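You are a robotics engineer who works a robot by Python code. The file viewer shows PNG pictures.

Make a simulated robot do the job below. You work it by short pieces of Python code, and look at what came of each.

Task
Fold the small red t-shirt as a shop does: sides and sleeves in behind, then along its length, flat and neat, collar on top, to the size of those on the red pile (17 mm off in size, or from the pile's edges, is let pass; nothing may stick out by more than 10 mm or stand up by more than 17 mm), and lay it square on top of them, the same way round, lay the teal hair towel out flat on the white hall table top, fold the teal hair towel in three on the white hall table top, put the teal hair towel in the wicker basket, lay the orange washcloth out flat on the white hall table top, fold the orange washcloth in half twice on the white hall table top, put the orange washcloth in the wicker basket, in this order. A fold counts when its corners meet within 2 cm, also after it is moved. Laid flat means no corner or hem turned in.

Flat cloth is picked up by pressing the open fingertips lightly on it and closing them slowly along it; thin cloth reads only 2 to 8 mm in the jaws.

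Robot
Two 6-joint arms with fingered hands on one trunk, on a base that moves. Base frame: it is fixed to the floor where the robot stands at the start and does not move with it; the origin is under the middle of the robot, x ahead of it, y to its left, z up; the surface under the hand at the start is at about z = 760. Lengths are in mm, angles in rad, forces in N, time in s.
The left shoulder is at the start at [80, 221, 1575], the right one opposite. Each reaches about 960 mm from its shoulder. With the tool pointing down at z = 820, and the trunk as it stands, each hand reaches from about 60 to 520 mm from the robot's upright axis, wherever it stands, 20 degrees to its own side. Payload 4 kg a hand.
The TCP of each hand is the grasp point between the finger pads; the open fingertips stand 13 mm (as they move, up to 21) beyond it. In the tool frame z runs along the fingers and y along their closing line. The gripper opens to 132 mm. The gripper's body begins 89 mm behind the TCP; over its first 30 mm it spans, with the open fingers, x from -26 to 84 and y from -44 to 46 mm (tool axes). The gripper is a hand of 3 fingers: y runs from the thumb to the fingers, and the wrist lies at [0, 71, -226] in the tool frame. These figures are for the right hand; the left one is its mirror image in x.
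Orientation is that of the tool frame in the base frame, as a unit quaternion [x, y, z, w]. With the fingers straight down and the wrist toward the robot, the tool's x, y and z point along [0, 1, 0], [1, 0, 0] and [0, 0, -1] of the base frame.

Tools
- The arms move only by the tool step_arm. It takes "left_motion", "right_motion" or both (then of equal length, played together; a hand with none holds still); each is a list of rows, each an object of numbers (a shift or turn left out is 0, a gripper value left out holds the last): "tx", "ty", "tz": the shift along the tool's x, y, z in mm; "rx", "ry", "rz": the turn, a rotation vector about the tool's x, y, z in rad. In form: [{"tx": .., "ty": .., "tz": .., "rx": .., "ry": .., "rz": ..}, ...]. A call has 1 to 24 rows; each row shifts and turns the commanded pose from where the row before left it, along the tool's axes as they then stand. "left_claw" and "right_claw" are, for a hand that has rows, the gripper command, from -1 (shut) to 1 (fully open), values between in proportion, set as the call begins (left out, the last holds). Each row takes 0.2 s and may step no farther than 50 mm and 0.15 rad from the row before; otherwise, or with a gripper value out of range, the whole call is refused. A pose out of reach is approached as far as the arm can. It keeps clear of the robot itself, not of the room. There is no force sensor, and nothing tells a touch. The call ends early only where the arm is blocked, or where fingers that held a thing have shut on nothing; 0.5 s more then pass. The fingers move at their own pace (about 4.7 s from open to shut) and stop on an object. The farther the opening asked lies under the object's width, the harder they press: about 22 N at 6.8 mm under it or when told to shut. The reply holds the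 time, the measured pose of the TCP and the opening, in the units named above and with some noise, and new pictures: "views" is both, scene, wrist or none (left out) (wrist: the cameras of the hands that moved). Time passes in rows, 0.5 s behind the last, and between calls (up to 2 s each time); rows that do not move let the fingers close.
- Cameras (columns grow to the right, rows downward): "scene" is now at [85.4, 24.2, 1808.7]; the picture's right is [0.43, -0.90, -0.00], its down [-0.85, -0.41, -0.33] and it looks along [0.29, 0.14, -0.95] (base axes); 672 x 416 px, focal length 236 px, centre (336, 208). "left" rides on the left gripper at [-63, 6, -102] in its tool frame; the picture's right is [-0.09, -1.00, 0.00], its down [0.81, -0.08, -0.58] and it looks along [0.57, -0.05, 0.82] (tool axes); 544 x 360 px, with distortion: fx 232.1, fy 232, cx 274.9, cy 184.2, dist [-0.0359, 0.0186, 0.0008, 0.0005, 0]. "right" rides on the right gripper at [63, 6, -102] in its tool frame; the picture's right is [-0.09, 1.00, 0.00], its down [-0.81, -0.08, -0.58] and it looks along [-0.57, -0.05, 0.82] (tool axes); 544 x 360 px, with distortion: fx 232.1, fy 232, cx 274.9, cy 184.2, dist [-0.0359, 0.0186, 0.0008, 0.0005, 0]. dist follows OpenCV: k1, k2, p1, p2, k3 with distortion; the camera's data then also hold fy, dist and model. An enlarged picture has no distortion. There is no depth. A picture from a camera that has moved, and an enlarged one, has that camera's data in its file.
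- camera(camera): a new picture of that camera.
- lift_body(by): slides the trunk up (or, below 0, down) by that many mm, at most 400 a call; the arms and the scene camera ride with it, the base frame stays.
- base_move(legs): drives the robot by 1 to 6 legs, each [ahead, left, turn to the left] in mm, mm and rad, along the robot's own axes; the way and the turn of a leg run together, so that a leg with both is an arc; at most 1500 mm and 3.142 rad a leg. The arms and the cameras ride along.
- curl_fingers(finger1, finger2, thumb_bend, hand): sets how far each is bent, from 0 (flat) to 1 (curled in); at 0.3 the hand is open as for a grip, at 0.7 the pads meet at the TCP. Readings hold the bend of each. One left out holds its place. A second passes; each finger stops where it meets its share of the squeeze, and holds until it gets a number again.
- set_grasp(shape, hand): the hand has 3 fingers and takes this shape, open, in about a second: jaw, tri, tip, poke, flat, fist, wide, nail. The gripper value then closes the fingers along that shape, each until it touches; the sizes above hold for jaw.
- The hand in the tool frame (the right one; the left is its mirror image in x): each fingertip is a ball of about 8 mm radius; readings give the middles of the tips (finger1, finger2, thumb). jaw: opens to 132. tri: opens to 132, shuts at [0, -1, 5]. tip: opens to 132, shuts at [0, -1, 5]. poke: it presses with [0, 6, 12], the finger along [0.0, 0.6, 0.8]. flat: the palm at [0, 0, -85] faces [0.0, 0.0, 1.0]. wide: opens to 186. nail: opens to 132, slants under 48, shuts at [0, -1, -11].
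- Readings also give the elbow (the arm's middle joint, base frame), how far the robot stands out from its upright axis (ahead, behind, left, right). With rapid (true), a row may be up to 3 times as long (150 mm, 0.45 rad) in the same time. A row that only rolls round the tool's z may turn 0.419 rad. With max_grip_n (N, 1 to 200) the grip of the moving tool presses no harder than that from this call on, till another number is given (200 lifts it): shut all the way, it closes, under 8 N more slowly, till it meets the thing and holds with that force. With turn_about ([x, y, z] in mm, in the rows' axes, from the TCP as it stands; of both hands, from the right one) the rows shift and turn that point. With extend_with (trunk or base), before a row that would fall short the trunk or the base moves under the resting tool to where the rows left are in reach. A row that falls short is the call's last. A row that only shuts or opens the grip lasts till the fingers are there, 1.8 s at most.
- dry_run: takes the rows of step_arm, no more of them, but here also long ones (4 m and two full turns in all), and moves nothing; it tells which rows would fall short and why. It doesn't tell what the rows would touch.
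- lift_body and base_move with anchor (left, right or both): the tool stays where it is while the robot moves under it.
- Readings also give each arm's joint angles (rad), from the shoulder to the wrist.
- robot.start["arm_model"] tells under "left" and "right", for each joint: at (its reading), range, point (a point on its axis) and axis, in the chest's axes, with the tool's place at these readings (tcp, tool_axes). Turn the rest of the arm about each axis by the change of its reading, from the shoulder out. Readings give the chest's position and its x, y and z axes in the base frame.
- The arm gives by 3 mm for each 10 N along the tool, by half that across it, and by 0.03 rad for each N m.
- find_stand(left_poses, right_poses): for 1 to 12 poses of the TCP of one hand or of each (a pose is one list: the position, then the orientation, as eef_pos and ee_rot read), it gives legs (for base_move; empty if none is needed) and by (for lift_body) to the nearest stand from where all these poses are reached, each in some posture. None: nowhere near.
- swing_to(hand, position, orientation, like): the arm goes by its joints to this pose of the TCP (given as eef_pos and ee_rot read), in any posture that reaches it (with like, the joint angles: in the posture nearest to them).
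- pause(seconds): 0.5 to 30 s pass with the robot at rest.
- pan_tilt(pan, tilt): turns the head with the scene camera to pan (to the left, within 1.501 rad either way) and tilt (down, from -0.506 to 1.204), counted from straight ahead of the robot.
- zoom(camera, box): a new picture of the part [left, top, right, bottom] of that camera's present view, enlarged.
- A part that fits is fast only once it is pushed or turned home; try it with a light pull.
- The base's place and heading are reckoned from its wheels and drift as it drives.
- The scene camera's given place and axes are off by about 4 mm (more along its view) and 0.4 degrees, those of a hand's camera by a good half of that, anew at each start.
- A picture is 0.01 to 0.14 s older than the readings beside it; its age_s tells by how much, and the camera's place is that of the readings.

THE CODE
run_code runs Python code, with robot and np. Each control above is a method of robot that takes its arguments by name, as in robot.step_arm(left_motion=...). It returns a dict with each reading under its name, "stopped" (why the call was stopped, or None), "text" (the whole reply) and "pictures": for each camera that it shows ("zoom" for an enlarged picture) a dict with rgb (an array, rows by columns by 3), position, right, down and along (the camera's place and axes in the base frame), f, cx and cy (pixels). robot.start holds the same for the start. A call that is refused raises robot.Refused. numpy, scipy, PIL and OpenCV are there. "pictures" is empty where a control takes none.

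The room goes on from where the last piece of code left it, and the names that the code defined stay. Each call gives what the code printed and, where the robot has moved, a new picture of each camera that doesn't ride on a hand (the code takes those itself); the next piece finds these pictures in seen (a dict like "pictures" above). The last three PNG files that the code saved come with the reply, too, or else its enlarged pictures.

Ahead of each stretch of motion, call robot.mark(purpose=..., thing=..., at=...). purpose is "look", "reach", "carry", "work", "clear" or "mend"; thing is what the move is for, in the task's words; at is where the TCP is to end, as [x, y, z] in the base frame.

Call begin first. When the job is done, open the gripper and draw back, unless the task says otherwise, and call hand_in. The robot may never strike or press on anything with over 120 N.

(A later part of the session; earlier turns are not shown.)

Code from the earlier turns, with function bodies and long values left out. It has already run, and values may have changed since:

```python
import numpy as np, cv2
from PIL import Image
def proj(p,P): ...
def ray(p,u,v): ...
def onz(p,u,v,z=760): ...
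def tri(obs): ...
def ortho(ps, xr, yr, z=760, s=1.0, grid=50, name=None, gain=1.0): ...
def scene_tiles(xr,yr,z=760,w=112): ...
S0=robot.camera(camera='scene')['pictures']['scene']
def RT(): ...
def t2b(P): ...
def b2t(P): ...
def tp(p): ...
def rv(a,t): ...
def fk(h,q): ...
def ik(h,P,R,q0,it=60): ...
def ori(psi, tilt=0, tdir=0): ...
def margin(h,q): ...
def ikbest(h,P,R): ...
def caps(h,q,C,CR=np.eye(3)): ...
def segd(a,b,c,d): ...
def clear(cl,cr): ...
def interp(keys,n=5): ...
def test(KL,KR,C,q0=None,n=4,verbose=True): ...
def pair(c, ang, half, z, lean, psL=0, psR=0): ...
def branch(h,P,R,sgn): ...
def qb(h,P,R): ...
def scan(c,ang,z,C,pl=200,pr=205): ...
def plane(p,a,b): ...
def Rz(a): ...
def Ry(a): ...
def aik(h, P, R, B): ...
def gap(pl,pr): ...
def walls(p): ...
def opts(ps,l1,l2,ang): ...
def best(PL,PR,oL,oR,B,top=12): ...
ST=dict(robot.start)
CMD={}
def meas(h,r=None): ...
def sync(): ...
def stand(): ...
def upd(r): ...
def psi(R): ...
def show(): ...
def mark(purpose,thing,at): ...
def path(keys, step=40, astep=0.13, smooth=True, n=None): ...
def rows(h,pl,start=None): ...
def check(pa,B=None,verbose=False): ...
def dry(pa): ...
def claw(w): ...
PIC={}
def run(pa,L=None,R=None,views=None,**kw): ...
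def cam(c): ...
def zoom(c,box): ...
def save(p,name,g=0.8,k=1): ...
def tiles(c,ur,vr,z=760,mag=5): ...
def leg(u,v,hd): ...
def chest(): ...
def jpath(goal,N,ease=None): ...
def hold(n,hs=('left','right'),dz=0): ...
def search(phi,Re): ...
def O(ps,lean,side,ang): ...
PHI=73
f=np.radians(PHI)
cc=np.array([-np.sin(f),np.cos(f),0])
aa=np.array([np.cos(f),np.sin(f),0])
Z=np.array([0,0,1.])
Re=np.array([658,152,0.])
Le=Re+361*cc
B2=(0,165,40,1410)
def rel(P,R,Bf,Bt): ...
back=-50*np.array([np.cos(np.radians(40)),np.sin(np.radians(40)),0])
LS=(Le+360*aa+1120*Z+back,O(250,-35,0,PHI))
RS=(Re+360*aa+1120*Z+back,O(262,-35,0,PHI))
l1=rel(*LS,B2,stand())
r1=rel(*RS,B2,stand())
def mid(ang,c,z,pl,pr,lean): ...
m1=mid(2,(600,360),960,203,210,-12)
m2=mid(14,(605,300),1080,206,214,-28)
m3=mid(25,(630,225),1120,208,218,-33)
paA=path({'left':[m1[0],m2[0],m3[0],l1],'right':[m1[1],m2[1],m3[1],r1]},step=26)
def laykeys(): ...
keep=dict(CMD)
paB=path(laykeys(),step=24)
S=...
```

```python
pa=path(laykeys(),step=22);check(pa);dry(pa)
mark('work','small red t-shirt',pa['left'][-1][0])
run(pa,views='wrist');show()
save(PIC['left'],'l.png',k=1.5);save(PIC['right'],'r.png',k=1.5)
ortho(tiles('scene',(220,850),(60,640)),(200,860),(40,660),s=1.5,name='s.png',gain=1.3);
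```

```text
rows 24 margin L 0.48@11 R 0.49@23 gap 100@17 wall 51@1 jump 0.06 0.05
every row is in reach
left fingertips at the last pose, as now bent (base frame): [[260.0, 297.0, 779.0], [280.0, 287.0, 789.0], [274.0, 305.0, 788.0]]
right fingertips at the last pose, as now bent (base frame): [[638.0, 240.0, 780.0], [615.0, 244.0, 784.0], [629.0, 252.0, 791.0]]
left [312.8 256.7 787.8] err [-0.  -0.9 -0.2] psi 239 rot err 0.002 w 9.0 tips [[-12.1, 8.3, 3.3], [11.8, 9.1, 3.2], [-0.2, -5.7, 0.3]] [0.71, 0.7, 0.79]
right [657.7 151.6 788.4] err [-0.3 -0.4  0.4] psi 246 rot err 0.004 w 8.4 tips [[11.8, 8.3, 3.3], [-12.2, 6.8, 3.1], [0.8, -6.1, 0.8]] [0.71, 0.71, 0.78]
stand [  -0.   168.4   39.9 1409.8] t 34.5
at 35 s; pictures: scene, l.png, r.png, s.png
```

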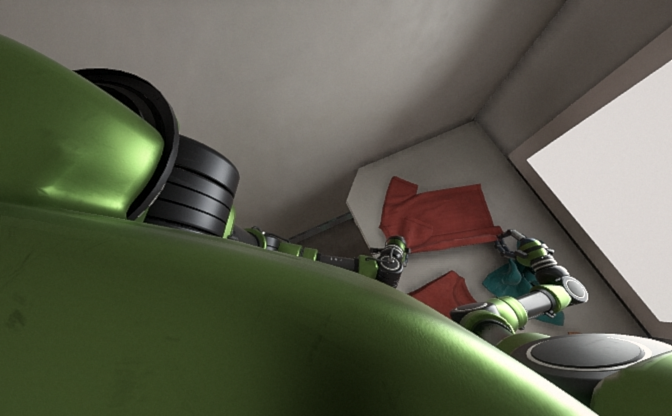

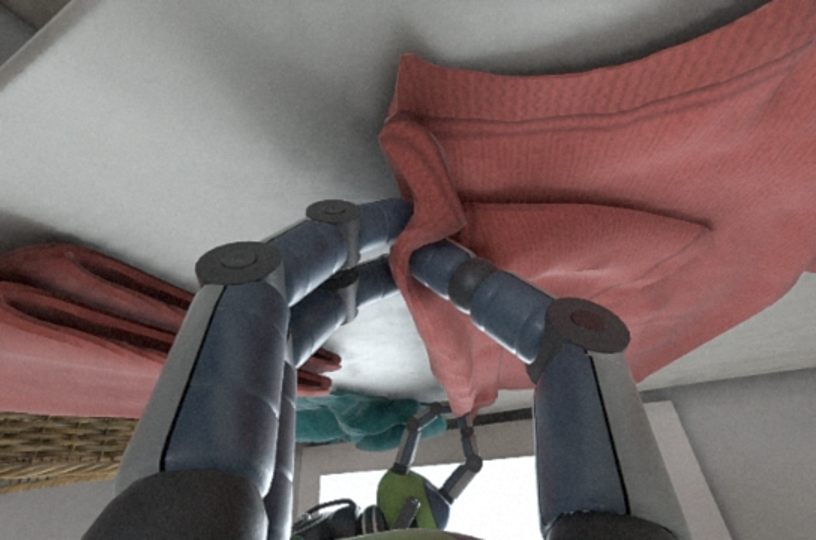

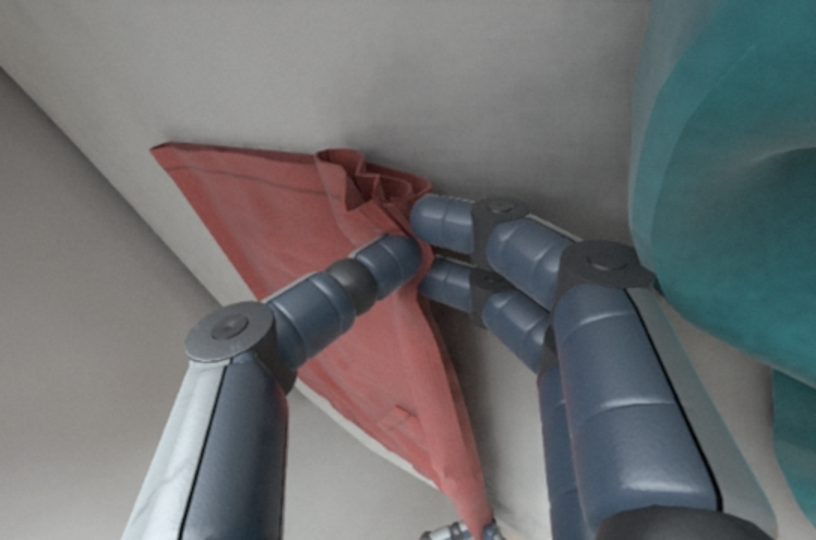

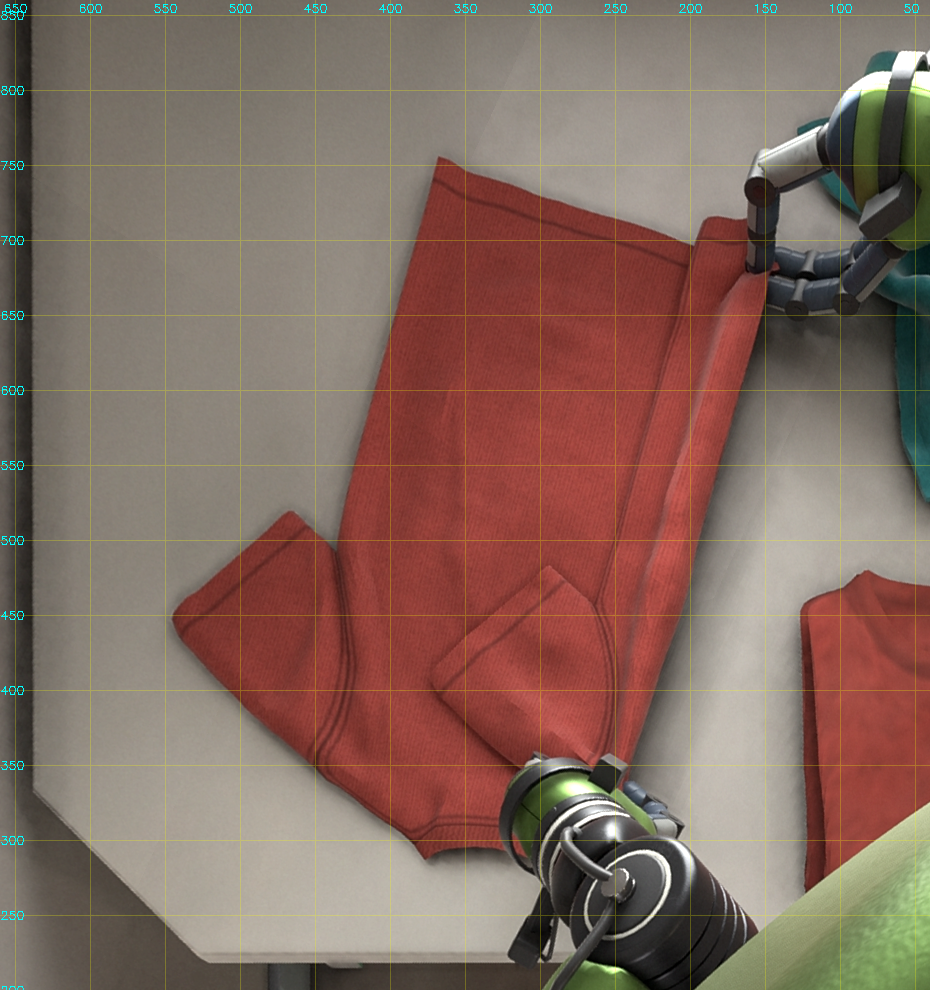

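```python
mark('clear','small red t-shirt',CMD['left'][0]+80*Z)
pa=path({'left':[(CMD['left'][0]-4*aa+3*Z,CMD['left'][1])],'right':[(CMD['right'][0]-2*aa+9*Z,O(252,-28,-5,PHI))]},n=6)
run(pa,L=42,R=42,views='wrist');show();save(PIC['left'],'l0.png',k=1.5);save(PIC['right'],'r0.png',k=1.5)
pa=path({'left':[(CMD['left'][0]-2*aa+40*Z,O(236,0,20,PHI)),(CMD['left'][0]+15*aa+85*Z,O(232,0,12,PHI))],'right':[(CMD['right'][0]-2*aa+40*Z,O(250,-22,-3,PHI)),(CMD['right'][0]+15*aa+85*Z,O(248,-12,0,PHI))]},step=22);check(pa)
run(pa,views='wrist');show()
save(PIC['left'],'l.png',k=1.5);save(PIC['right'],'r.png',k=1.5)
ortho(tiles('scene',(220,850),(60,640)),(200,860),(40,660),s=1.5,name='s.png',gain=1.3);
```

```text
left [311.1 253.1 791.1] err [-0.5 -0.7  0.1] psi 239 rot err 0.005 w 41.7 tips [[-12.1, 29.4, 5.0], [12.7, 29.2, 4.8], [-0.4, -30.4, 4.5]] [0.57, 0.57, 0.57]
right [657.5 148.8 797. ] err [ 0.1 -1.3  0. ] psi 249 rot err 0.004 w 41.7 tips [[12.4, 29.5, 4.6], [-12.3, 28.7, 5.9], [0.0, -29.1, 4.2]] [0.58, 0.57, 0.57]
stand [  -0.   168.4   39.9 1409.8] t 36.7
rows 5 margin L 0.50@4 R 0.58@4 gap 67@3 wall 170@4 jump 0.11 0.09
left [316.4 267.7 875.5] err [ 0.4 -0.3 -0.5] psi 233 rot err 0.005 w 41.7 tips [[-12.1, 29.4, 5.0], [12.7, 29.2, 4.8], [-0.4, -30.4, 4.5]] [0.57, 0.57, 0.57]
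right [661.  163.9 882.5] err [-0.8 -0.5  0.5] psi 248 rot err 0.005 w 41.7 tips [[12.4, 29.5, 4.6], [-12.3, 28.7, 5.9], [0.0, -29.1, 4.2]] [0.58, 0.57, 0.57]
stand [  -0.   168.4   39.9 1409.8] t 39.1
at 39 s; pictures: scene, l.png, r.png, s.png
```

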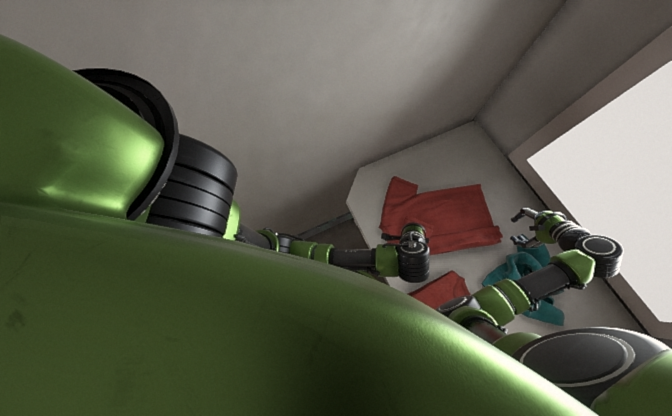

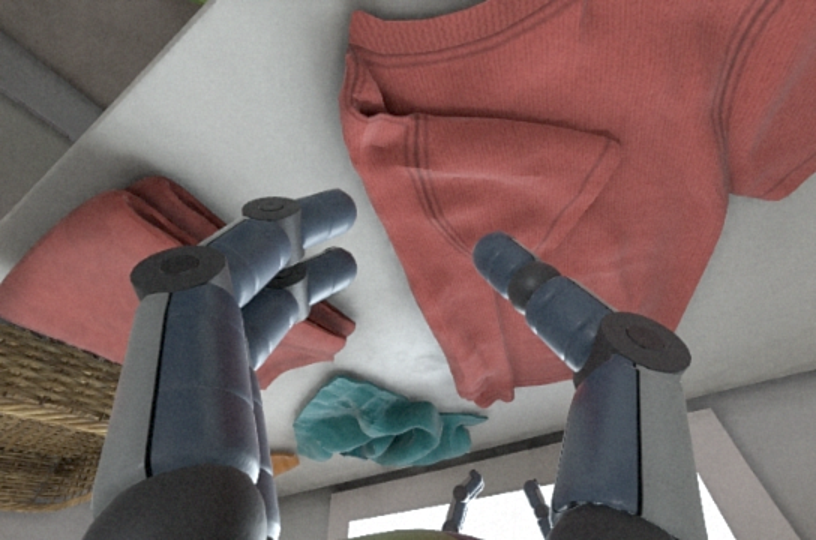

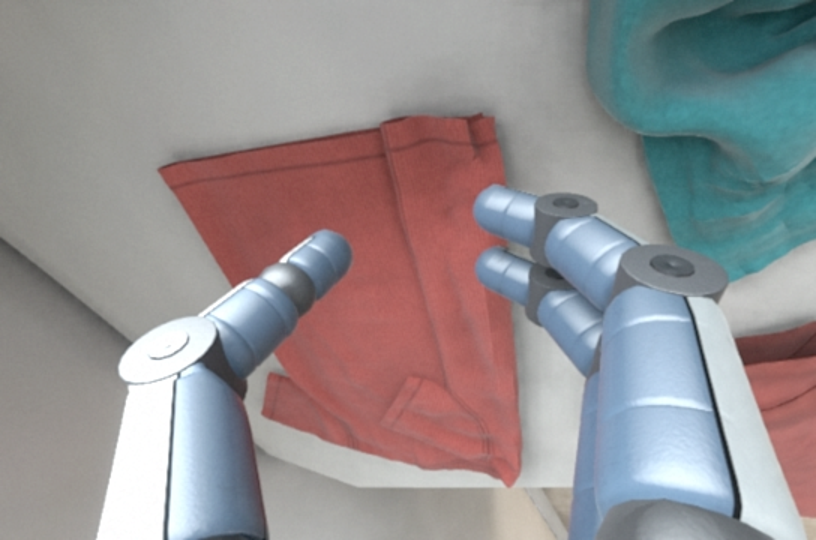

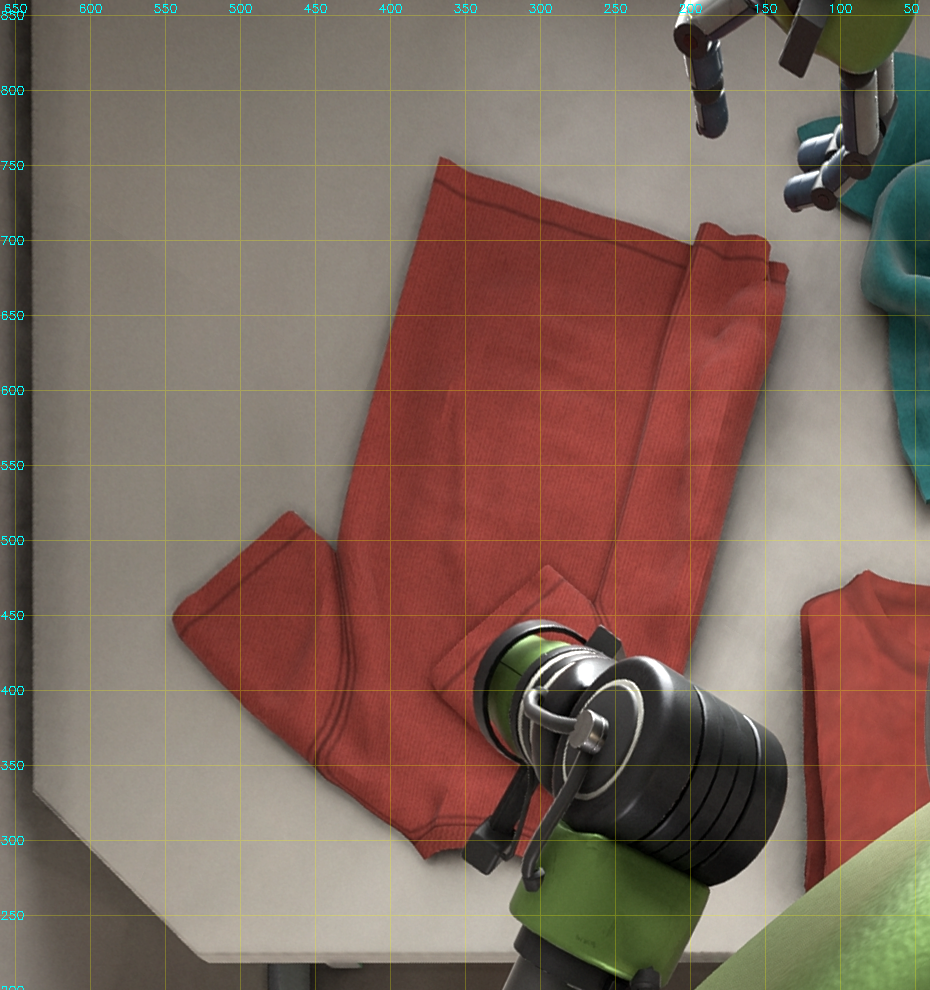

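```python
def fp(p,o,ang):
    Q=Rz(np.radians(ang));q=dict(p);q['position']=(np.array(p['position'])-[o[0],o[1],0])@Q
    for k in('right','down','along'):q[k]=np.array(p[k])@Q
    return q
def flat_gain(ps,full):
    out=[]
    for p in ps:
        h,w=p['rgb'].shape[:2];uv=np.array([[u,v] for u in np.linspace(10,w-10,12) for v in np.linspace(10,h-10,9)])
        X=np.array([p['position']+500*ray(p,u,v) for u,v in uv]);c=proj(full,X);H,W=full['rgb'].shape[:2];k=(c[:,0]>0)&(c[:,0]<W-1)&(c[:,1]>0)&(c[:,1]<H-1)
        a=full['rgb'][c[k,1].astype(int),c[k,0].astype(int)].mean();b=p['rgb'][uv[k,1].astype(int),uv[k,0].astype(int)].mean()
        q=dict(p);q['rgb']=np.clip(p['rgb']*(a/b),0,255).astype(np.uint8);out.append(q)
    return out
def view(c,o,ang,xr,yr,name,z=763,s=2,gain=1.3,grid=50,mag=4):
    Q=Rz(np.radians(ang))[:2,:2];C=np.array([[x,y] for x in xr for y in yr])@Q.T+o
    ps=tiles(c,(C[:,0].min(),C[:,0].max()),(C[:,1].min(),C[:,1].max()),z,mag);ps=flat_gain(ps,PIC[c])
    return ortho([fp(p,o,ang) for p in ps],xr,yr,z=z,s=s,name=name,gain=gain,grid=grid)
SO=np.array([640,130.]);SA=-15.5
view('scene',SO,SA,(-460,80),(-40,380),'s.png')
view('left',SO,SA,(-460,-100),(-40,300),'l.png',s=3,z=765)
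view('right',SO,SA,(-200,80),(-40,300),'r.png',s=3,z=765);
```

```text
at 39 s; pictures: s.png, l.png, r.png
```

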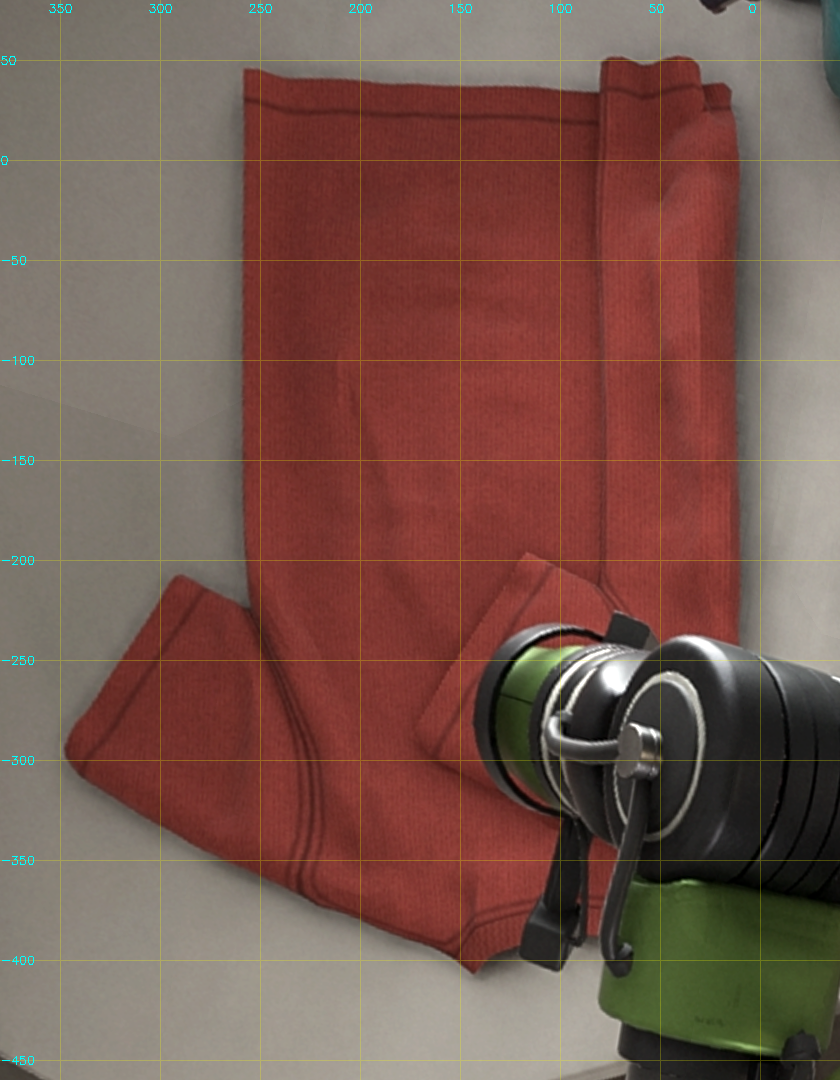

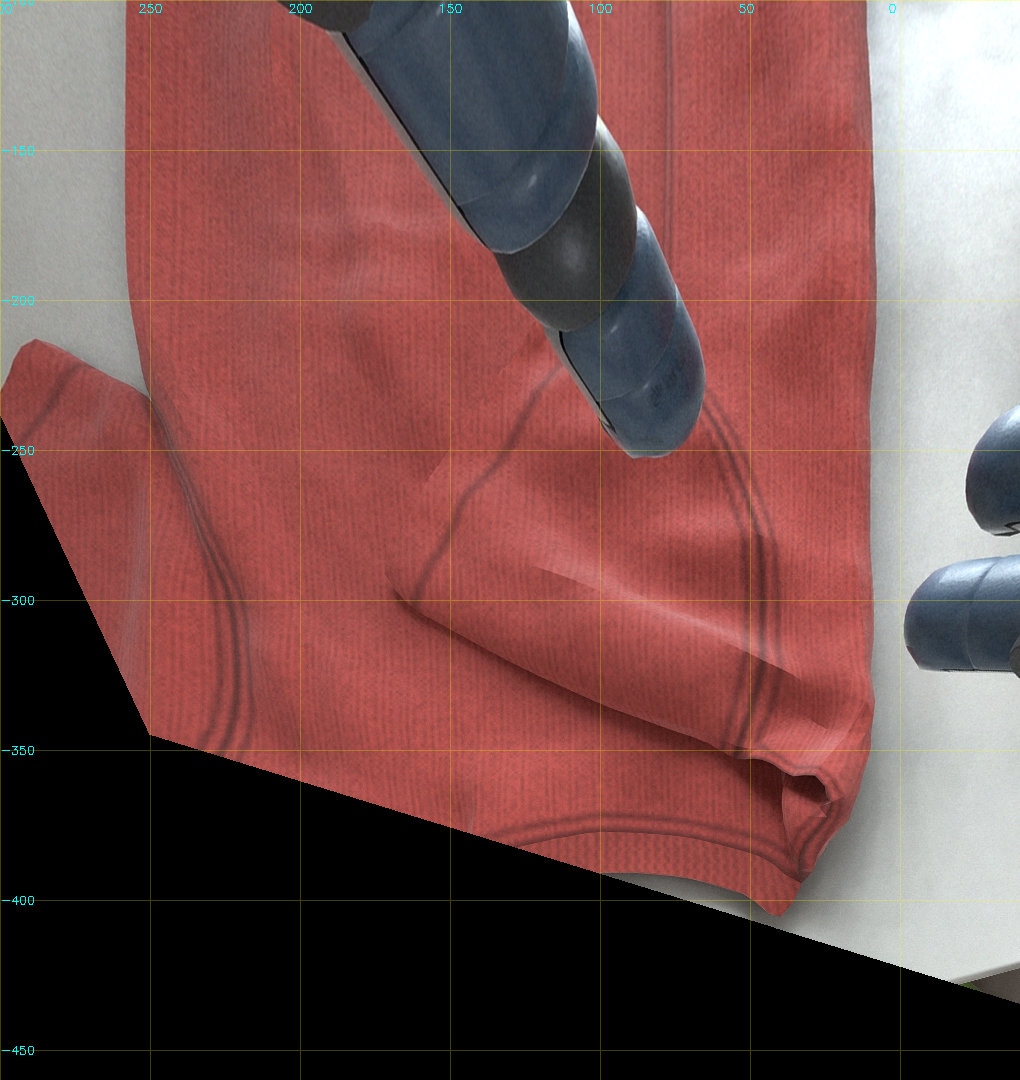

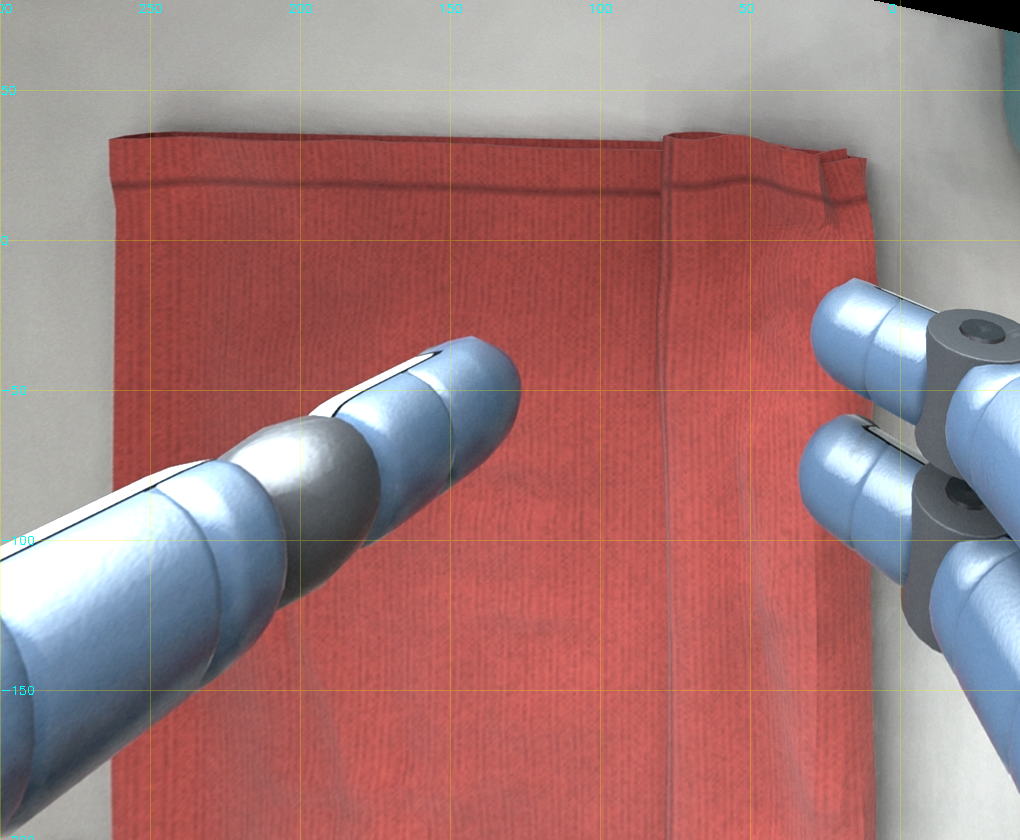

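```python
def sf(x,y,z): return np.r_[SO+Rz(np.radians(SA))[:2,:2]@[x,y],z]
def fs(P): return np.r_[(np.array(P[:2])-SO)@Rz(np.radians(SA))[:2,:2],P[2]]
AN=SA+90
gL=(sf(-290,322,773),O(248,2,0,AN));gR=(sf(10,245,772),O(250,3,0,AN))
pa=path({'left':[(sf(-310,200,860),O(240,0,4,AN)),(sf(-292,315,815),O(247,2,0,AN)),(gL[0]+8*Z,gL[1])],'right':[(sf(8,150,850),O(250,-3,0,AN)),(sf(10,238,810),O(250,2,0,AN)),(gR[0]+8*Z,gR[1])]},step=28);check(pa,verbose=True);dry(pa)
keep=dict(CMD);CMD['left']=gL;CMD['right']=gR
def arc2():
    KL=[];KR=[]
    for (yl,zl,pl,ll,sl),(yr,zr,pr,lr) in [((295,815,248,0,0),(228,795,251,0)),((250,860,246,-4,4),(208,812,252,-10)),((185,878,243,-8,10),(183,818,253,-22)),((115,852,240,-12,16),(160,808,254,-35)),((68,800,238,-15,22),(142,789,254,-42))]:
        KL.append((sf(-290,yl,zl),O(pl,ll,sl,AN)));KR.append((sf(10,yr,zr),O(pr,lr,0,AN)))
    return {'left':KL,'right':KR}
pb=path(arc2(),step=20);check(pb,verbose=True);CMD.update(keep)
```

```text
rows 12 margin L 0.45@11 R 0.20@11 gap 83@0 wall 93@11 jump 0.12 0.14
0 [-1.11, -0.06, 1.9, -0.7, -1.49, -1.81] 0.52 [0.63, 0.12, 1.69, 0.79, -1.4, 2.05] 0.60 83 165
1 [-1.03, -0.03, 1.87, -0.68, -1.48, -1.86] 0.53 [0.58, 0.14, 1.65, 0.75, -1.37, 2.08] 0.63 95 160
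2 [-0.97, 0.0, 1.83, -0.66, -1.46, -1.9] 0.54 [0.53, 0.16, 1.62, 0.71, -1.35, 2.1] 0.66 107 155
3 [-0.9, 0.04, 1.79, -0.64, -1.45, -1.94] 0.56 [0.48, 0.19, 1.57, 0.68, -1.32, 2.13] 0.69 119 150
4 [-0.84, 0.08, 1.73, -0.63, -1.44, -1.97] 0.57 [0.43, 0.22, 1.51, 0.64, -1.29, 2.15] 0.72 130 144
5 [-0.79, 0.12, 1.68, -0.62, -1.42, -2.0] 0.58 [0.39, 0.26, 1.45, 0.61, -1.26, 2.17] 0.75 141 138
6 [-0.73, 0.16, 1.61, -0.6, -1.4, -2.02] 0.61 [0.35, 0.3, 1.38, 0.58, -1.22, 2.2] 0.76 155 132
7 [-0.67, 0.2, 1.53, -0.59, -1.37, -2.04] 0.64 [0.31, 0.35, 1.3, 0.55, -1.18, 2.22] 0.65 162 125
8 [-0.62, 0.25, 1.44, -0.58, -1.33, -2.05] 0.68 [0.27, 0.4, 1.2, 0.53, -1.13, 2.23] 0.53 168 118
9 [-0.58, 0.3, 1.34, -0.58, -1.29, -2.04] 0.70 [0.24, 0.45, 1.1, 0.51, -1.08, 2.24] 0.42 170 107
10 [-0.56, 0.33, 1.25, -0.59, -1.26, -2.01] 0.59 [0.22, 0.49, 1.0, 0.51, -1.03, 2.23] 0.33 169 97
11 [-0.56, 0.36, 1.13, -0.61, -1.18, -1.95] 0.45 [0.21, 0.53, 0.85, 0.52, -0.94, 2.19] 0.20 169 93
every row is in reach
left fingertips at the last pose, as now bent (base frame): [[348.0, 552.0, 777.0], [371.0, 546.0, 777.0], [373.0, 606.0, 776.0]]
right fingertips at the last pose, as now bent (base frame): [[660.0, 433.0, 777.0], [636.0, 438.0, 777.0], [660.0, 493.0, 775.0]]
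rows 17 margin L 0.51@0 R 0.25@0 gap 34@15 wall 104@0 jump 0.09 0.08
0 [-0.58, 0.34, 1.18, -0.62, -1.22, -1.94] 0.51 [0.23, 0.5, 0.91, 0.54, -0.96, 2.17] 0.25 164 104
1 [-0.6, 0.31, 1.26, -0.63, -1.28, -1.95] 0.60 [0.24, 0.46, 0.98, 0.56, -1.0, 2.16] 0.31 159 112
2 [-0.63, 0.29, 1.33, -0.64, -1.32, -1.95] 0.69 [0.26, 0.43, 1.05, 0.59, -1.03, 2.14] 0.38 155 115
3 [-0.66, 0.26, 1.42, -0.66, -1.35, -1.96] 0.65 [0.29, 0.39, 1.12, 0.65, -1.04, 2.1] 0.44 154 118
4 [-0.7, 0.23, 1.49, -0.68, -1.38, -1.95] 0.63 [0.32, 0.36, 1.17, 0.71, -1.05, 2.06] 0.50 151 121
5 [-0.73, 0.2, 1.55, -0.7, -1.4, -1.93] 0.61 [0.34, 0.33, 1.21, 0.77, -1.06, 2.01] 0.55 147 124
6 [-0.78, 0.17, 1.6, -0.73, -1.41, -1.91] 0.59 [0.38, 0.3, 1.24, 0.85, -1.06, 1.96] 0.58 140 127
7 [-0.83, 0.15, 1.65, -0.76, -1.42, -1.87] 0.58 [0.41, 0.27, 1.27, 0.93, -1.07, 1.89] 0.61 128 130
8 [-0.88, 0.12, 1.68, -0.79, -1.43, -1.83] 0.58 [0.44, 0.24, 1.28, 1.01, -1.08, 1.83] 0.63 114 134
9 [-0.93, 0.1, 1.7, -0.82, -1.43, -1.78] 0.57 [0.48, 0.22, 1.28, 1.09, -1.09, 1.76] 0.63 100 137
10 [-0.98, 0.08, 1.7, -0.86, -1.43, -1.72] 0.57 [0.51, 0.21, 1.27, 1.17, -1.1, 1.68] 0.61 83 140
11 [-1.04, 0.06, 1.68, -0.9, -1.43, -1.65] 0.58 [0.54, 0.2, 1.24, 1.26, -1.12, 1.6] 0.58 67 143
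12 [-1.09, 0.05, 1.66, -0.94, -1.43, -1.58] 0.58 [0.57, 0.19, 1.21, 1.34, -1.14, 1.52] 0.54 53 145
13 [-1.14, 0.04, 1.63, -0.98, -1.42, -1.51] 0.59 [0.59, 0.19, 1.18, 1.4, -1.16, 1.45] 0.51 43 148
14 [-1.18, 0.04, 1.58, -1.01, -1.41, -1.43] 0.59 [0.62, 0.19, 1.14, 1.44, -1.18, 1.4] 0.47 36 150
15 [-1.22, 0.04, 1.53, -1.05, -1.4, -1.34] 0.60 [0.64, 0.2, 1.1, 1.49, -1.2, 1.34] 0.42 34 152
16 [-1.26, 0.04, 1.46, -1.09, -1.39, -1.25] 0.61 [0.65, 0.2, 1.04, 1.53, -1.23, 1.28] 0.37 40 154
at 39 s; pictures: scene
```

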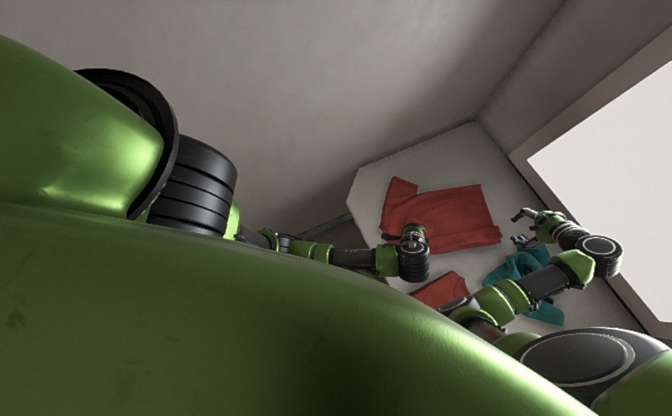

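```python
mark('reach','small red t-shirt',gL[0])
run(pa,L=36,R=32,views='wrist');show()
def tips(h):
    P,R=meas(h);return P+np.array(ST[h+'_fingertips'])@R.T
def overlay(h,name,z=762,k=1.5,zoomed=False):
    p=PIC[h];im=np.clip(255*(p['rgb']/255.)**0.8,0,255).astype(np.uint8);im=cv2.resize(im,None,fx=k,fy=k,interpolation=cv2.INTER_CUBIC)
    for t in tips(h):
        c=proj(p,[t[0],t[1],z]);cv2.circle(im,(int(c[0]*k),int(c[1]*k)),4,(255,255,0),1)
    Image.fromarray(im).save(name)
overlay('left','l.png');overlay('right','r.png')
for h in('left','right'):print(h,[fs(t).round(1).tolist() for t in tips(h)])
```

```text
left [446.8 517.5 781. ] err [ 0.2 -0.3  0. ] psi 248 rot err 0.004 w 35.8 tips [[-11.8, 26.0, 4.8], [12.1, 25.9, 4.7], [0.4, -26.9, 3.4]] [0.59, 0.59, 0.59]
right [714.5 363.1 780.7] err [-0.6 -0.4  0.7] psi 250 rot err 0.003 w 32.2 tips [[12.7, 23.6, 4.7], [-12.1, 24.0, 5.1], [0.2, -25.3, 4.2]] [0.61, 0.61, 0.6]
stand [  -0.   168.4   39.9 1409.8] t 42.2
left [[-304.5, 297.2, 777.1], [-280.7, 294.5, 777.2], [-286.2, 348.4, 776.7]]
right [[20.3, 219.8, 777.2], [-4.4, 221.3, 776.7], [11.6, 269.5, 775.2]]
at 42 s; pictures: scene, l.png, r.png
```

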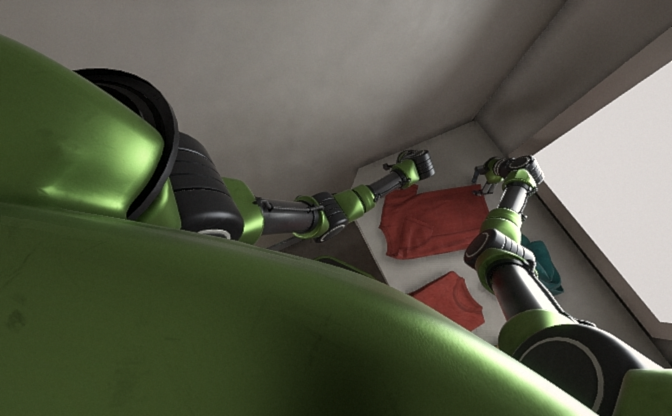

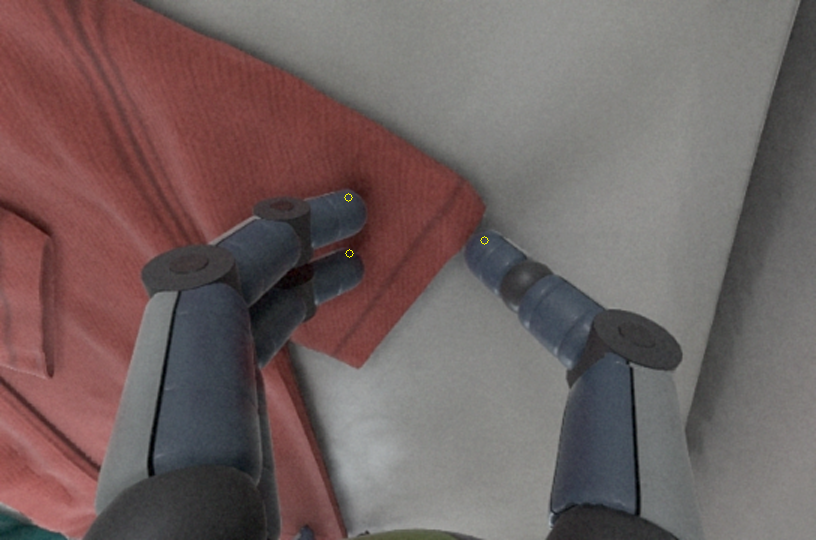

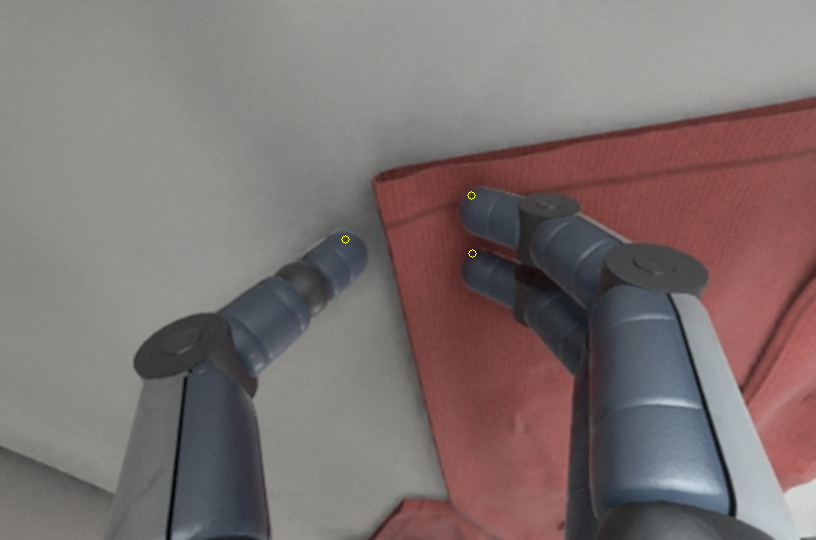

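```python
gL=(sf(-293,321,772.5),gL[1]);gR=(sf(10,242,772),gR[1])
run(path({'left':[gL],'right':[gR]},n=3));show()
pa=path({'left':[(sf(-293,309,772),gL[1])],'right':[(sf(10,232,771.8),gR[1])]},n=5)
for h in pa: pa[h]+= [pa[h][-1]]*2
run(pa,L=0,R=0,views='wrist');show()
save(PIC['left'],'l.png',k=1.5);save(PIC['right'],'r.png',k=1.5)
```

```text
left [445.5 517.8 775.2] err [2.  0.2 2.7] psi 248 rot err 0.005 w 35.8 tips [[-11.8, 26.0, 4.8], [12.1, 25.9, 4.7], [0.4, -26.9, 3.4]] [0.59, 0.59, 0.59]
right [713.9 361.3 775.4] err [-0.4  0.8  3.4] psi 250 rot err 0.005 w 32.5 tips [[12.7, 23.6, 4.7], [-12.1, 24.0, 5.1], [0.2, -25.3, 4.2]] [0.61, 0.61, 0.6]
stand [  -0.   168.4   39.9 1410.1] t 43.1
left [441.9 506.2 776.6] err [1.7 0.2 4.6] psi 248 rot err 0.007 w 0.0 tips [[-11.6, 8.7, 6.2], [11.6, 6.5, 6.9], [-0.3, -6.8, 6.2]] [0.69, 0.7, 0.7]
right [712.  350.9 775.9] err [0.3 0.  4.1] psi 250 rot err 0.004 w 0.0 tips [[12.1, 3.6, 5.7], [-11.6, 4.3, 5.0], [0.3, -7.9, 4.2]] [0.71, 0.72, 0.7]
stand [  -0.   168.4   39.9 1409.9] t 45.1
at 45 s; pictures: scene, l.png, r.png
```

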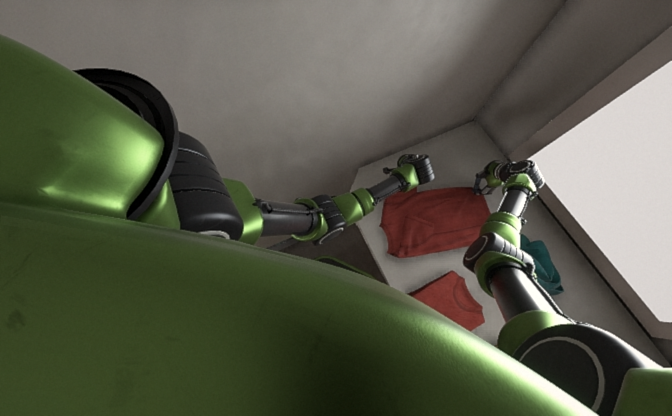

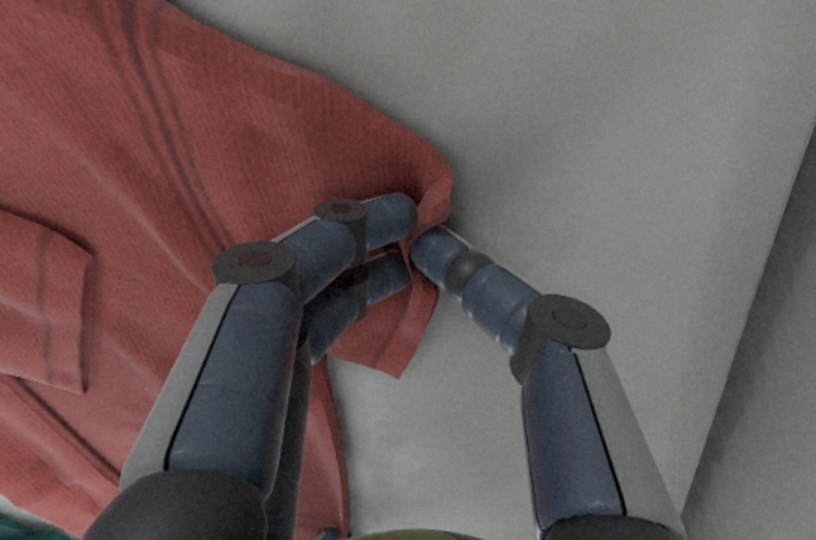

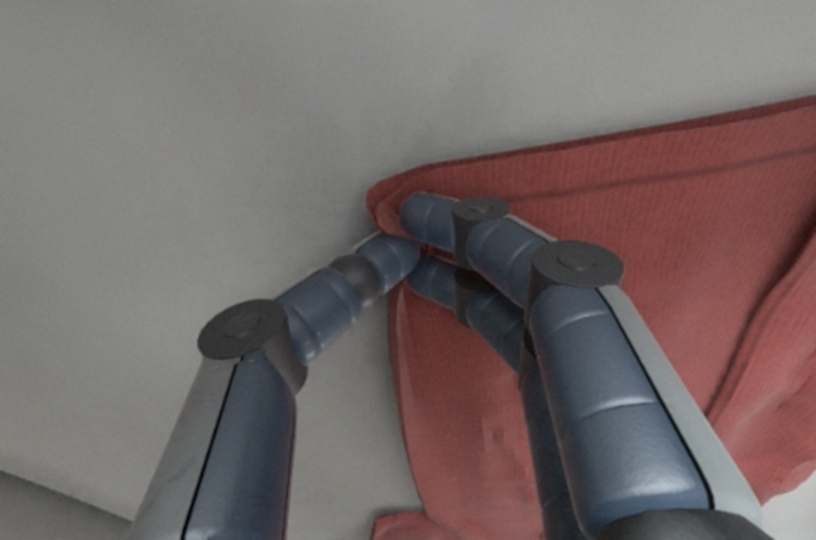

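```python
save(zoom('left',[225,95,335,200]),'l.png',k=1.5,g=0.65);save(zoom('right',[225,100,335,215]),'r.png',k=1.5,g=0.65)
```

```text
at 45 s; pictures: l.png, r.png
```

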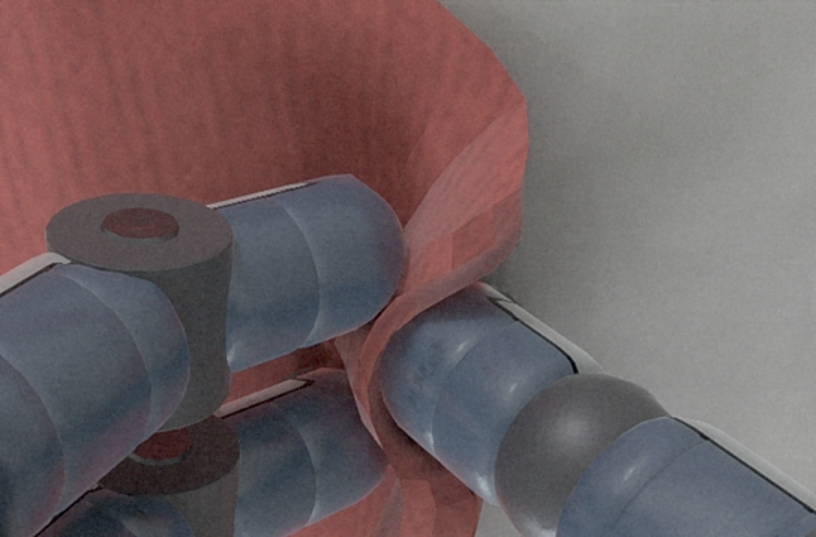

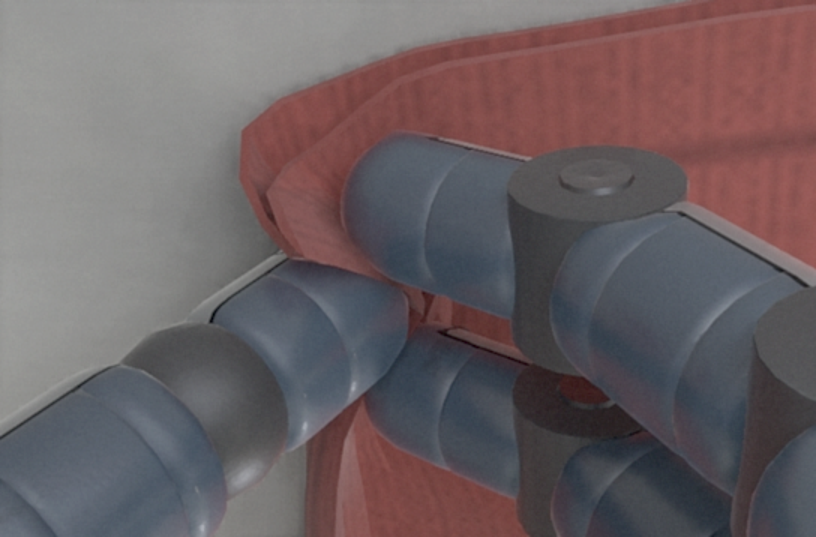

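```python
mark('work','small red t-shirt',sf(-290,70,800))
pa=path({'left':[(sf(-292,300,790),O(248,0,0,AN)),(sf(-291,280,826),O(247,0,2,AN))],'right':[(sf(10,229,784),O(251,1,0,AN)),(sf(10,219,800),O(251,-4,0,AN))]},step=12)
run(pa,views='wrist');show()
save(PIC['left'],'l.png',k=1.5);save(PIC['right'],'r.png',k=1.5);save(zoom('right',[225,100,335,215]),'z.png',k=1.5,g=0.65)
```

```text
left [434.8 477.4 825. ] err [ 0.4 -0.2 -1. ] psi 247 rot err 0.005 w 0.0 tips [[-11.7, 6.7, 4.8], [12.1, 6.4, 5.1], [0.2, -5.3, 4.6]] [0.7, 0.71, 0.7]
right [708.1 337.9 801. ] err [-0.  -0.4  1. ] psi 251 rot err 0.003 w 0.0 tips [[12.1, 3.6, 5.7], [-11.4, 3.3, 5.3], [0.3, -7.9, 4.2]] [0.71, 0.72, 0.7]
stand [  -0.   168.4   39.9 1409.8] t 47.1
at 47 s; pictures: scene, l.png, r.png, z.png
```

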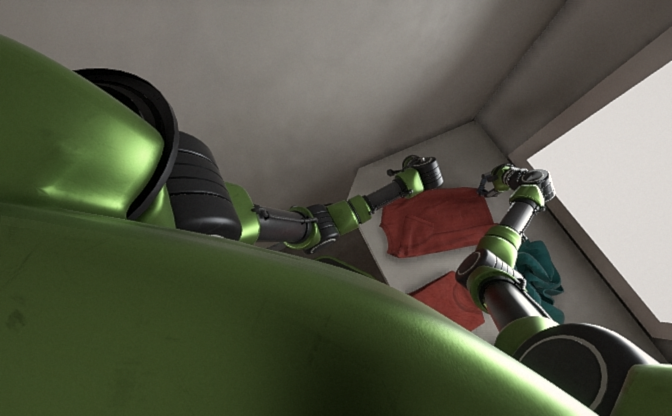

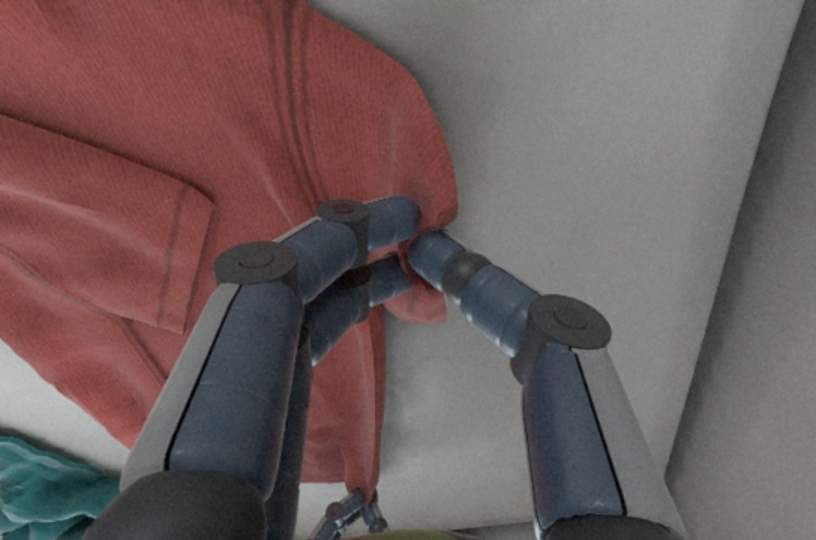

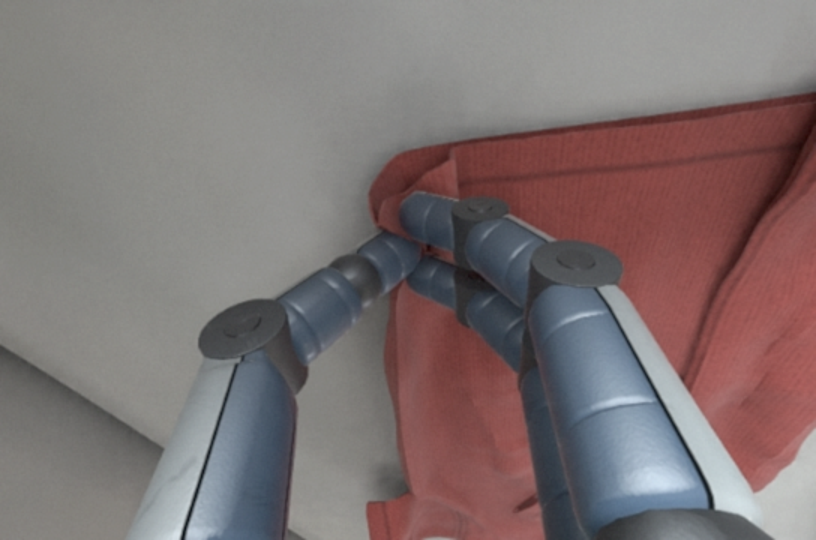

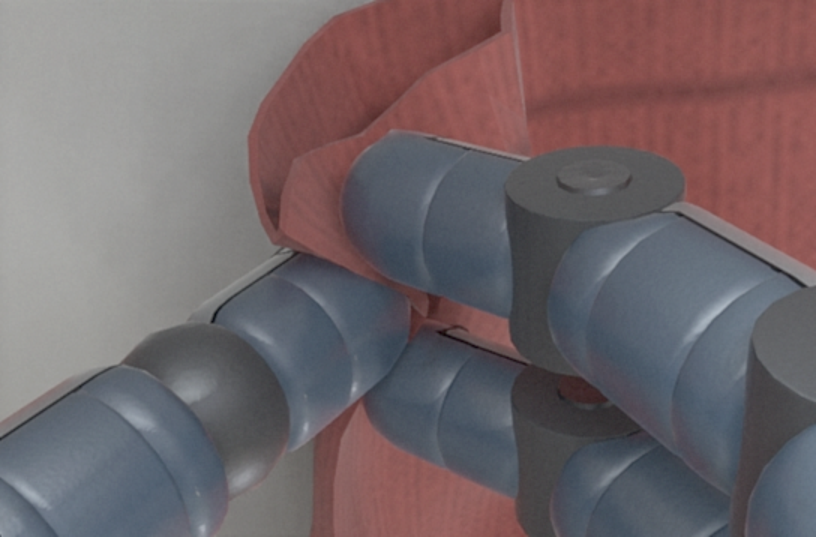

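```python
KL=[];KR=[]
for (yl,zl,pl,ll,sl),(yr,zr,pr,lr) in [((245,858,246,-2,6),(203,815,252,-12)),((185,872,243,-4,13),(181,820,253,-23)),((118,850,240,-6,21),(158,810,254,-35)),((70,800,238,-8,28),(139,789,254,-42))]:
    KL.append((sf(-291,yl,zl),O(pl,ll,sl,AN)));KR.append((sf(10,yr,zr),O(pr,lr,0,AN)))
pa=path({'left':KL,'right':KR},step=18);check(pa);dry(pa)
run(pa,views='wrist');show()
save(PIC['left'],'l.png',k=1.5);save(PIC['right'],'r.png',k=1.5)
view('scene',SO,SA,(-460,80),(-40,380),'s.png',z=765);
```

```text
rows 14 margin L 0.62@3 R 0.37@13 gap 68@12 wall 121@0 jump 0.10 0.08
every row is in reach
left fingertips at the last pose, as now bent (base frame): [[324.0, 326.0, 789.0], [344.0, 318.0, 799.0], [338.0, 333.0, 797.0]]
right fingertips at the last pose, as now bent (base frame): [[653.0, 358.0, 783.0], [629.0, 361.0, 784.0], [642.0, 366.0, 792.0]]
left [379.  275.4 799.6] err [ 0.7  0.1 -0.4] psi 243 rot err 0.003 w 0.0 tips [[-11.7, 6.7, 4.8], [13.0, 5.6, 5.4], [0.2, -5.3, 4.6]] [0.7, 0.71, 0.7]
right [686.9 260.9 790.7] err [ 0.1 -0.4  1.7] psi 253 rot err 0.005 w 0.0 tips [[12.1, 3.6, 5.7], [-12.0, 2.4, 5.2], [-0.1, -5.9, 3.8]] [0.71, 0.72, 0.7]
stand [  -0.   168.4   39.9 1409.8] t 50.5
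at 52 s; pictures: scene, l.png, r.png, s.png
```

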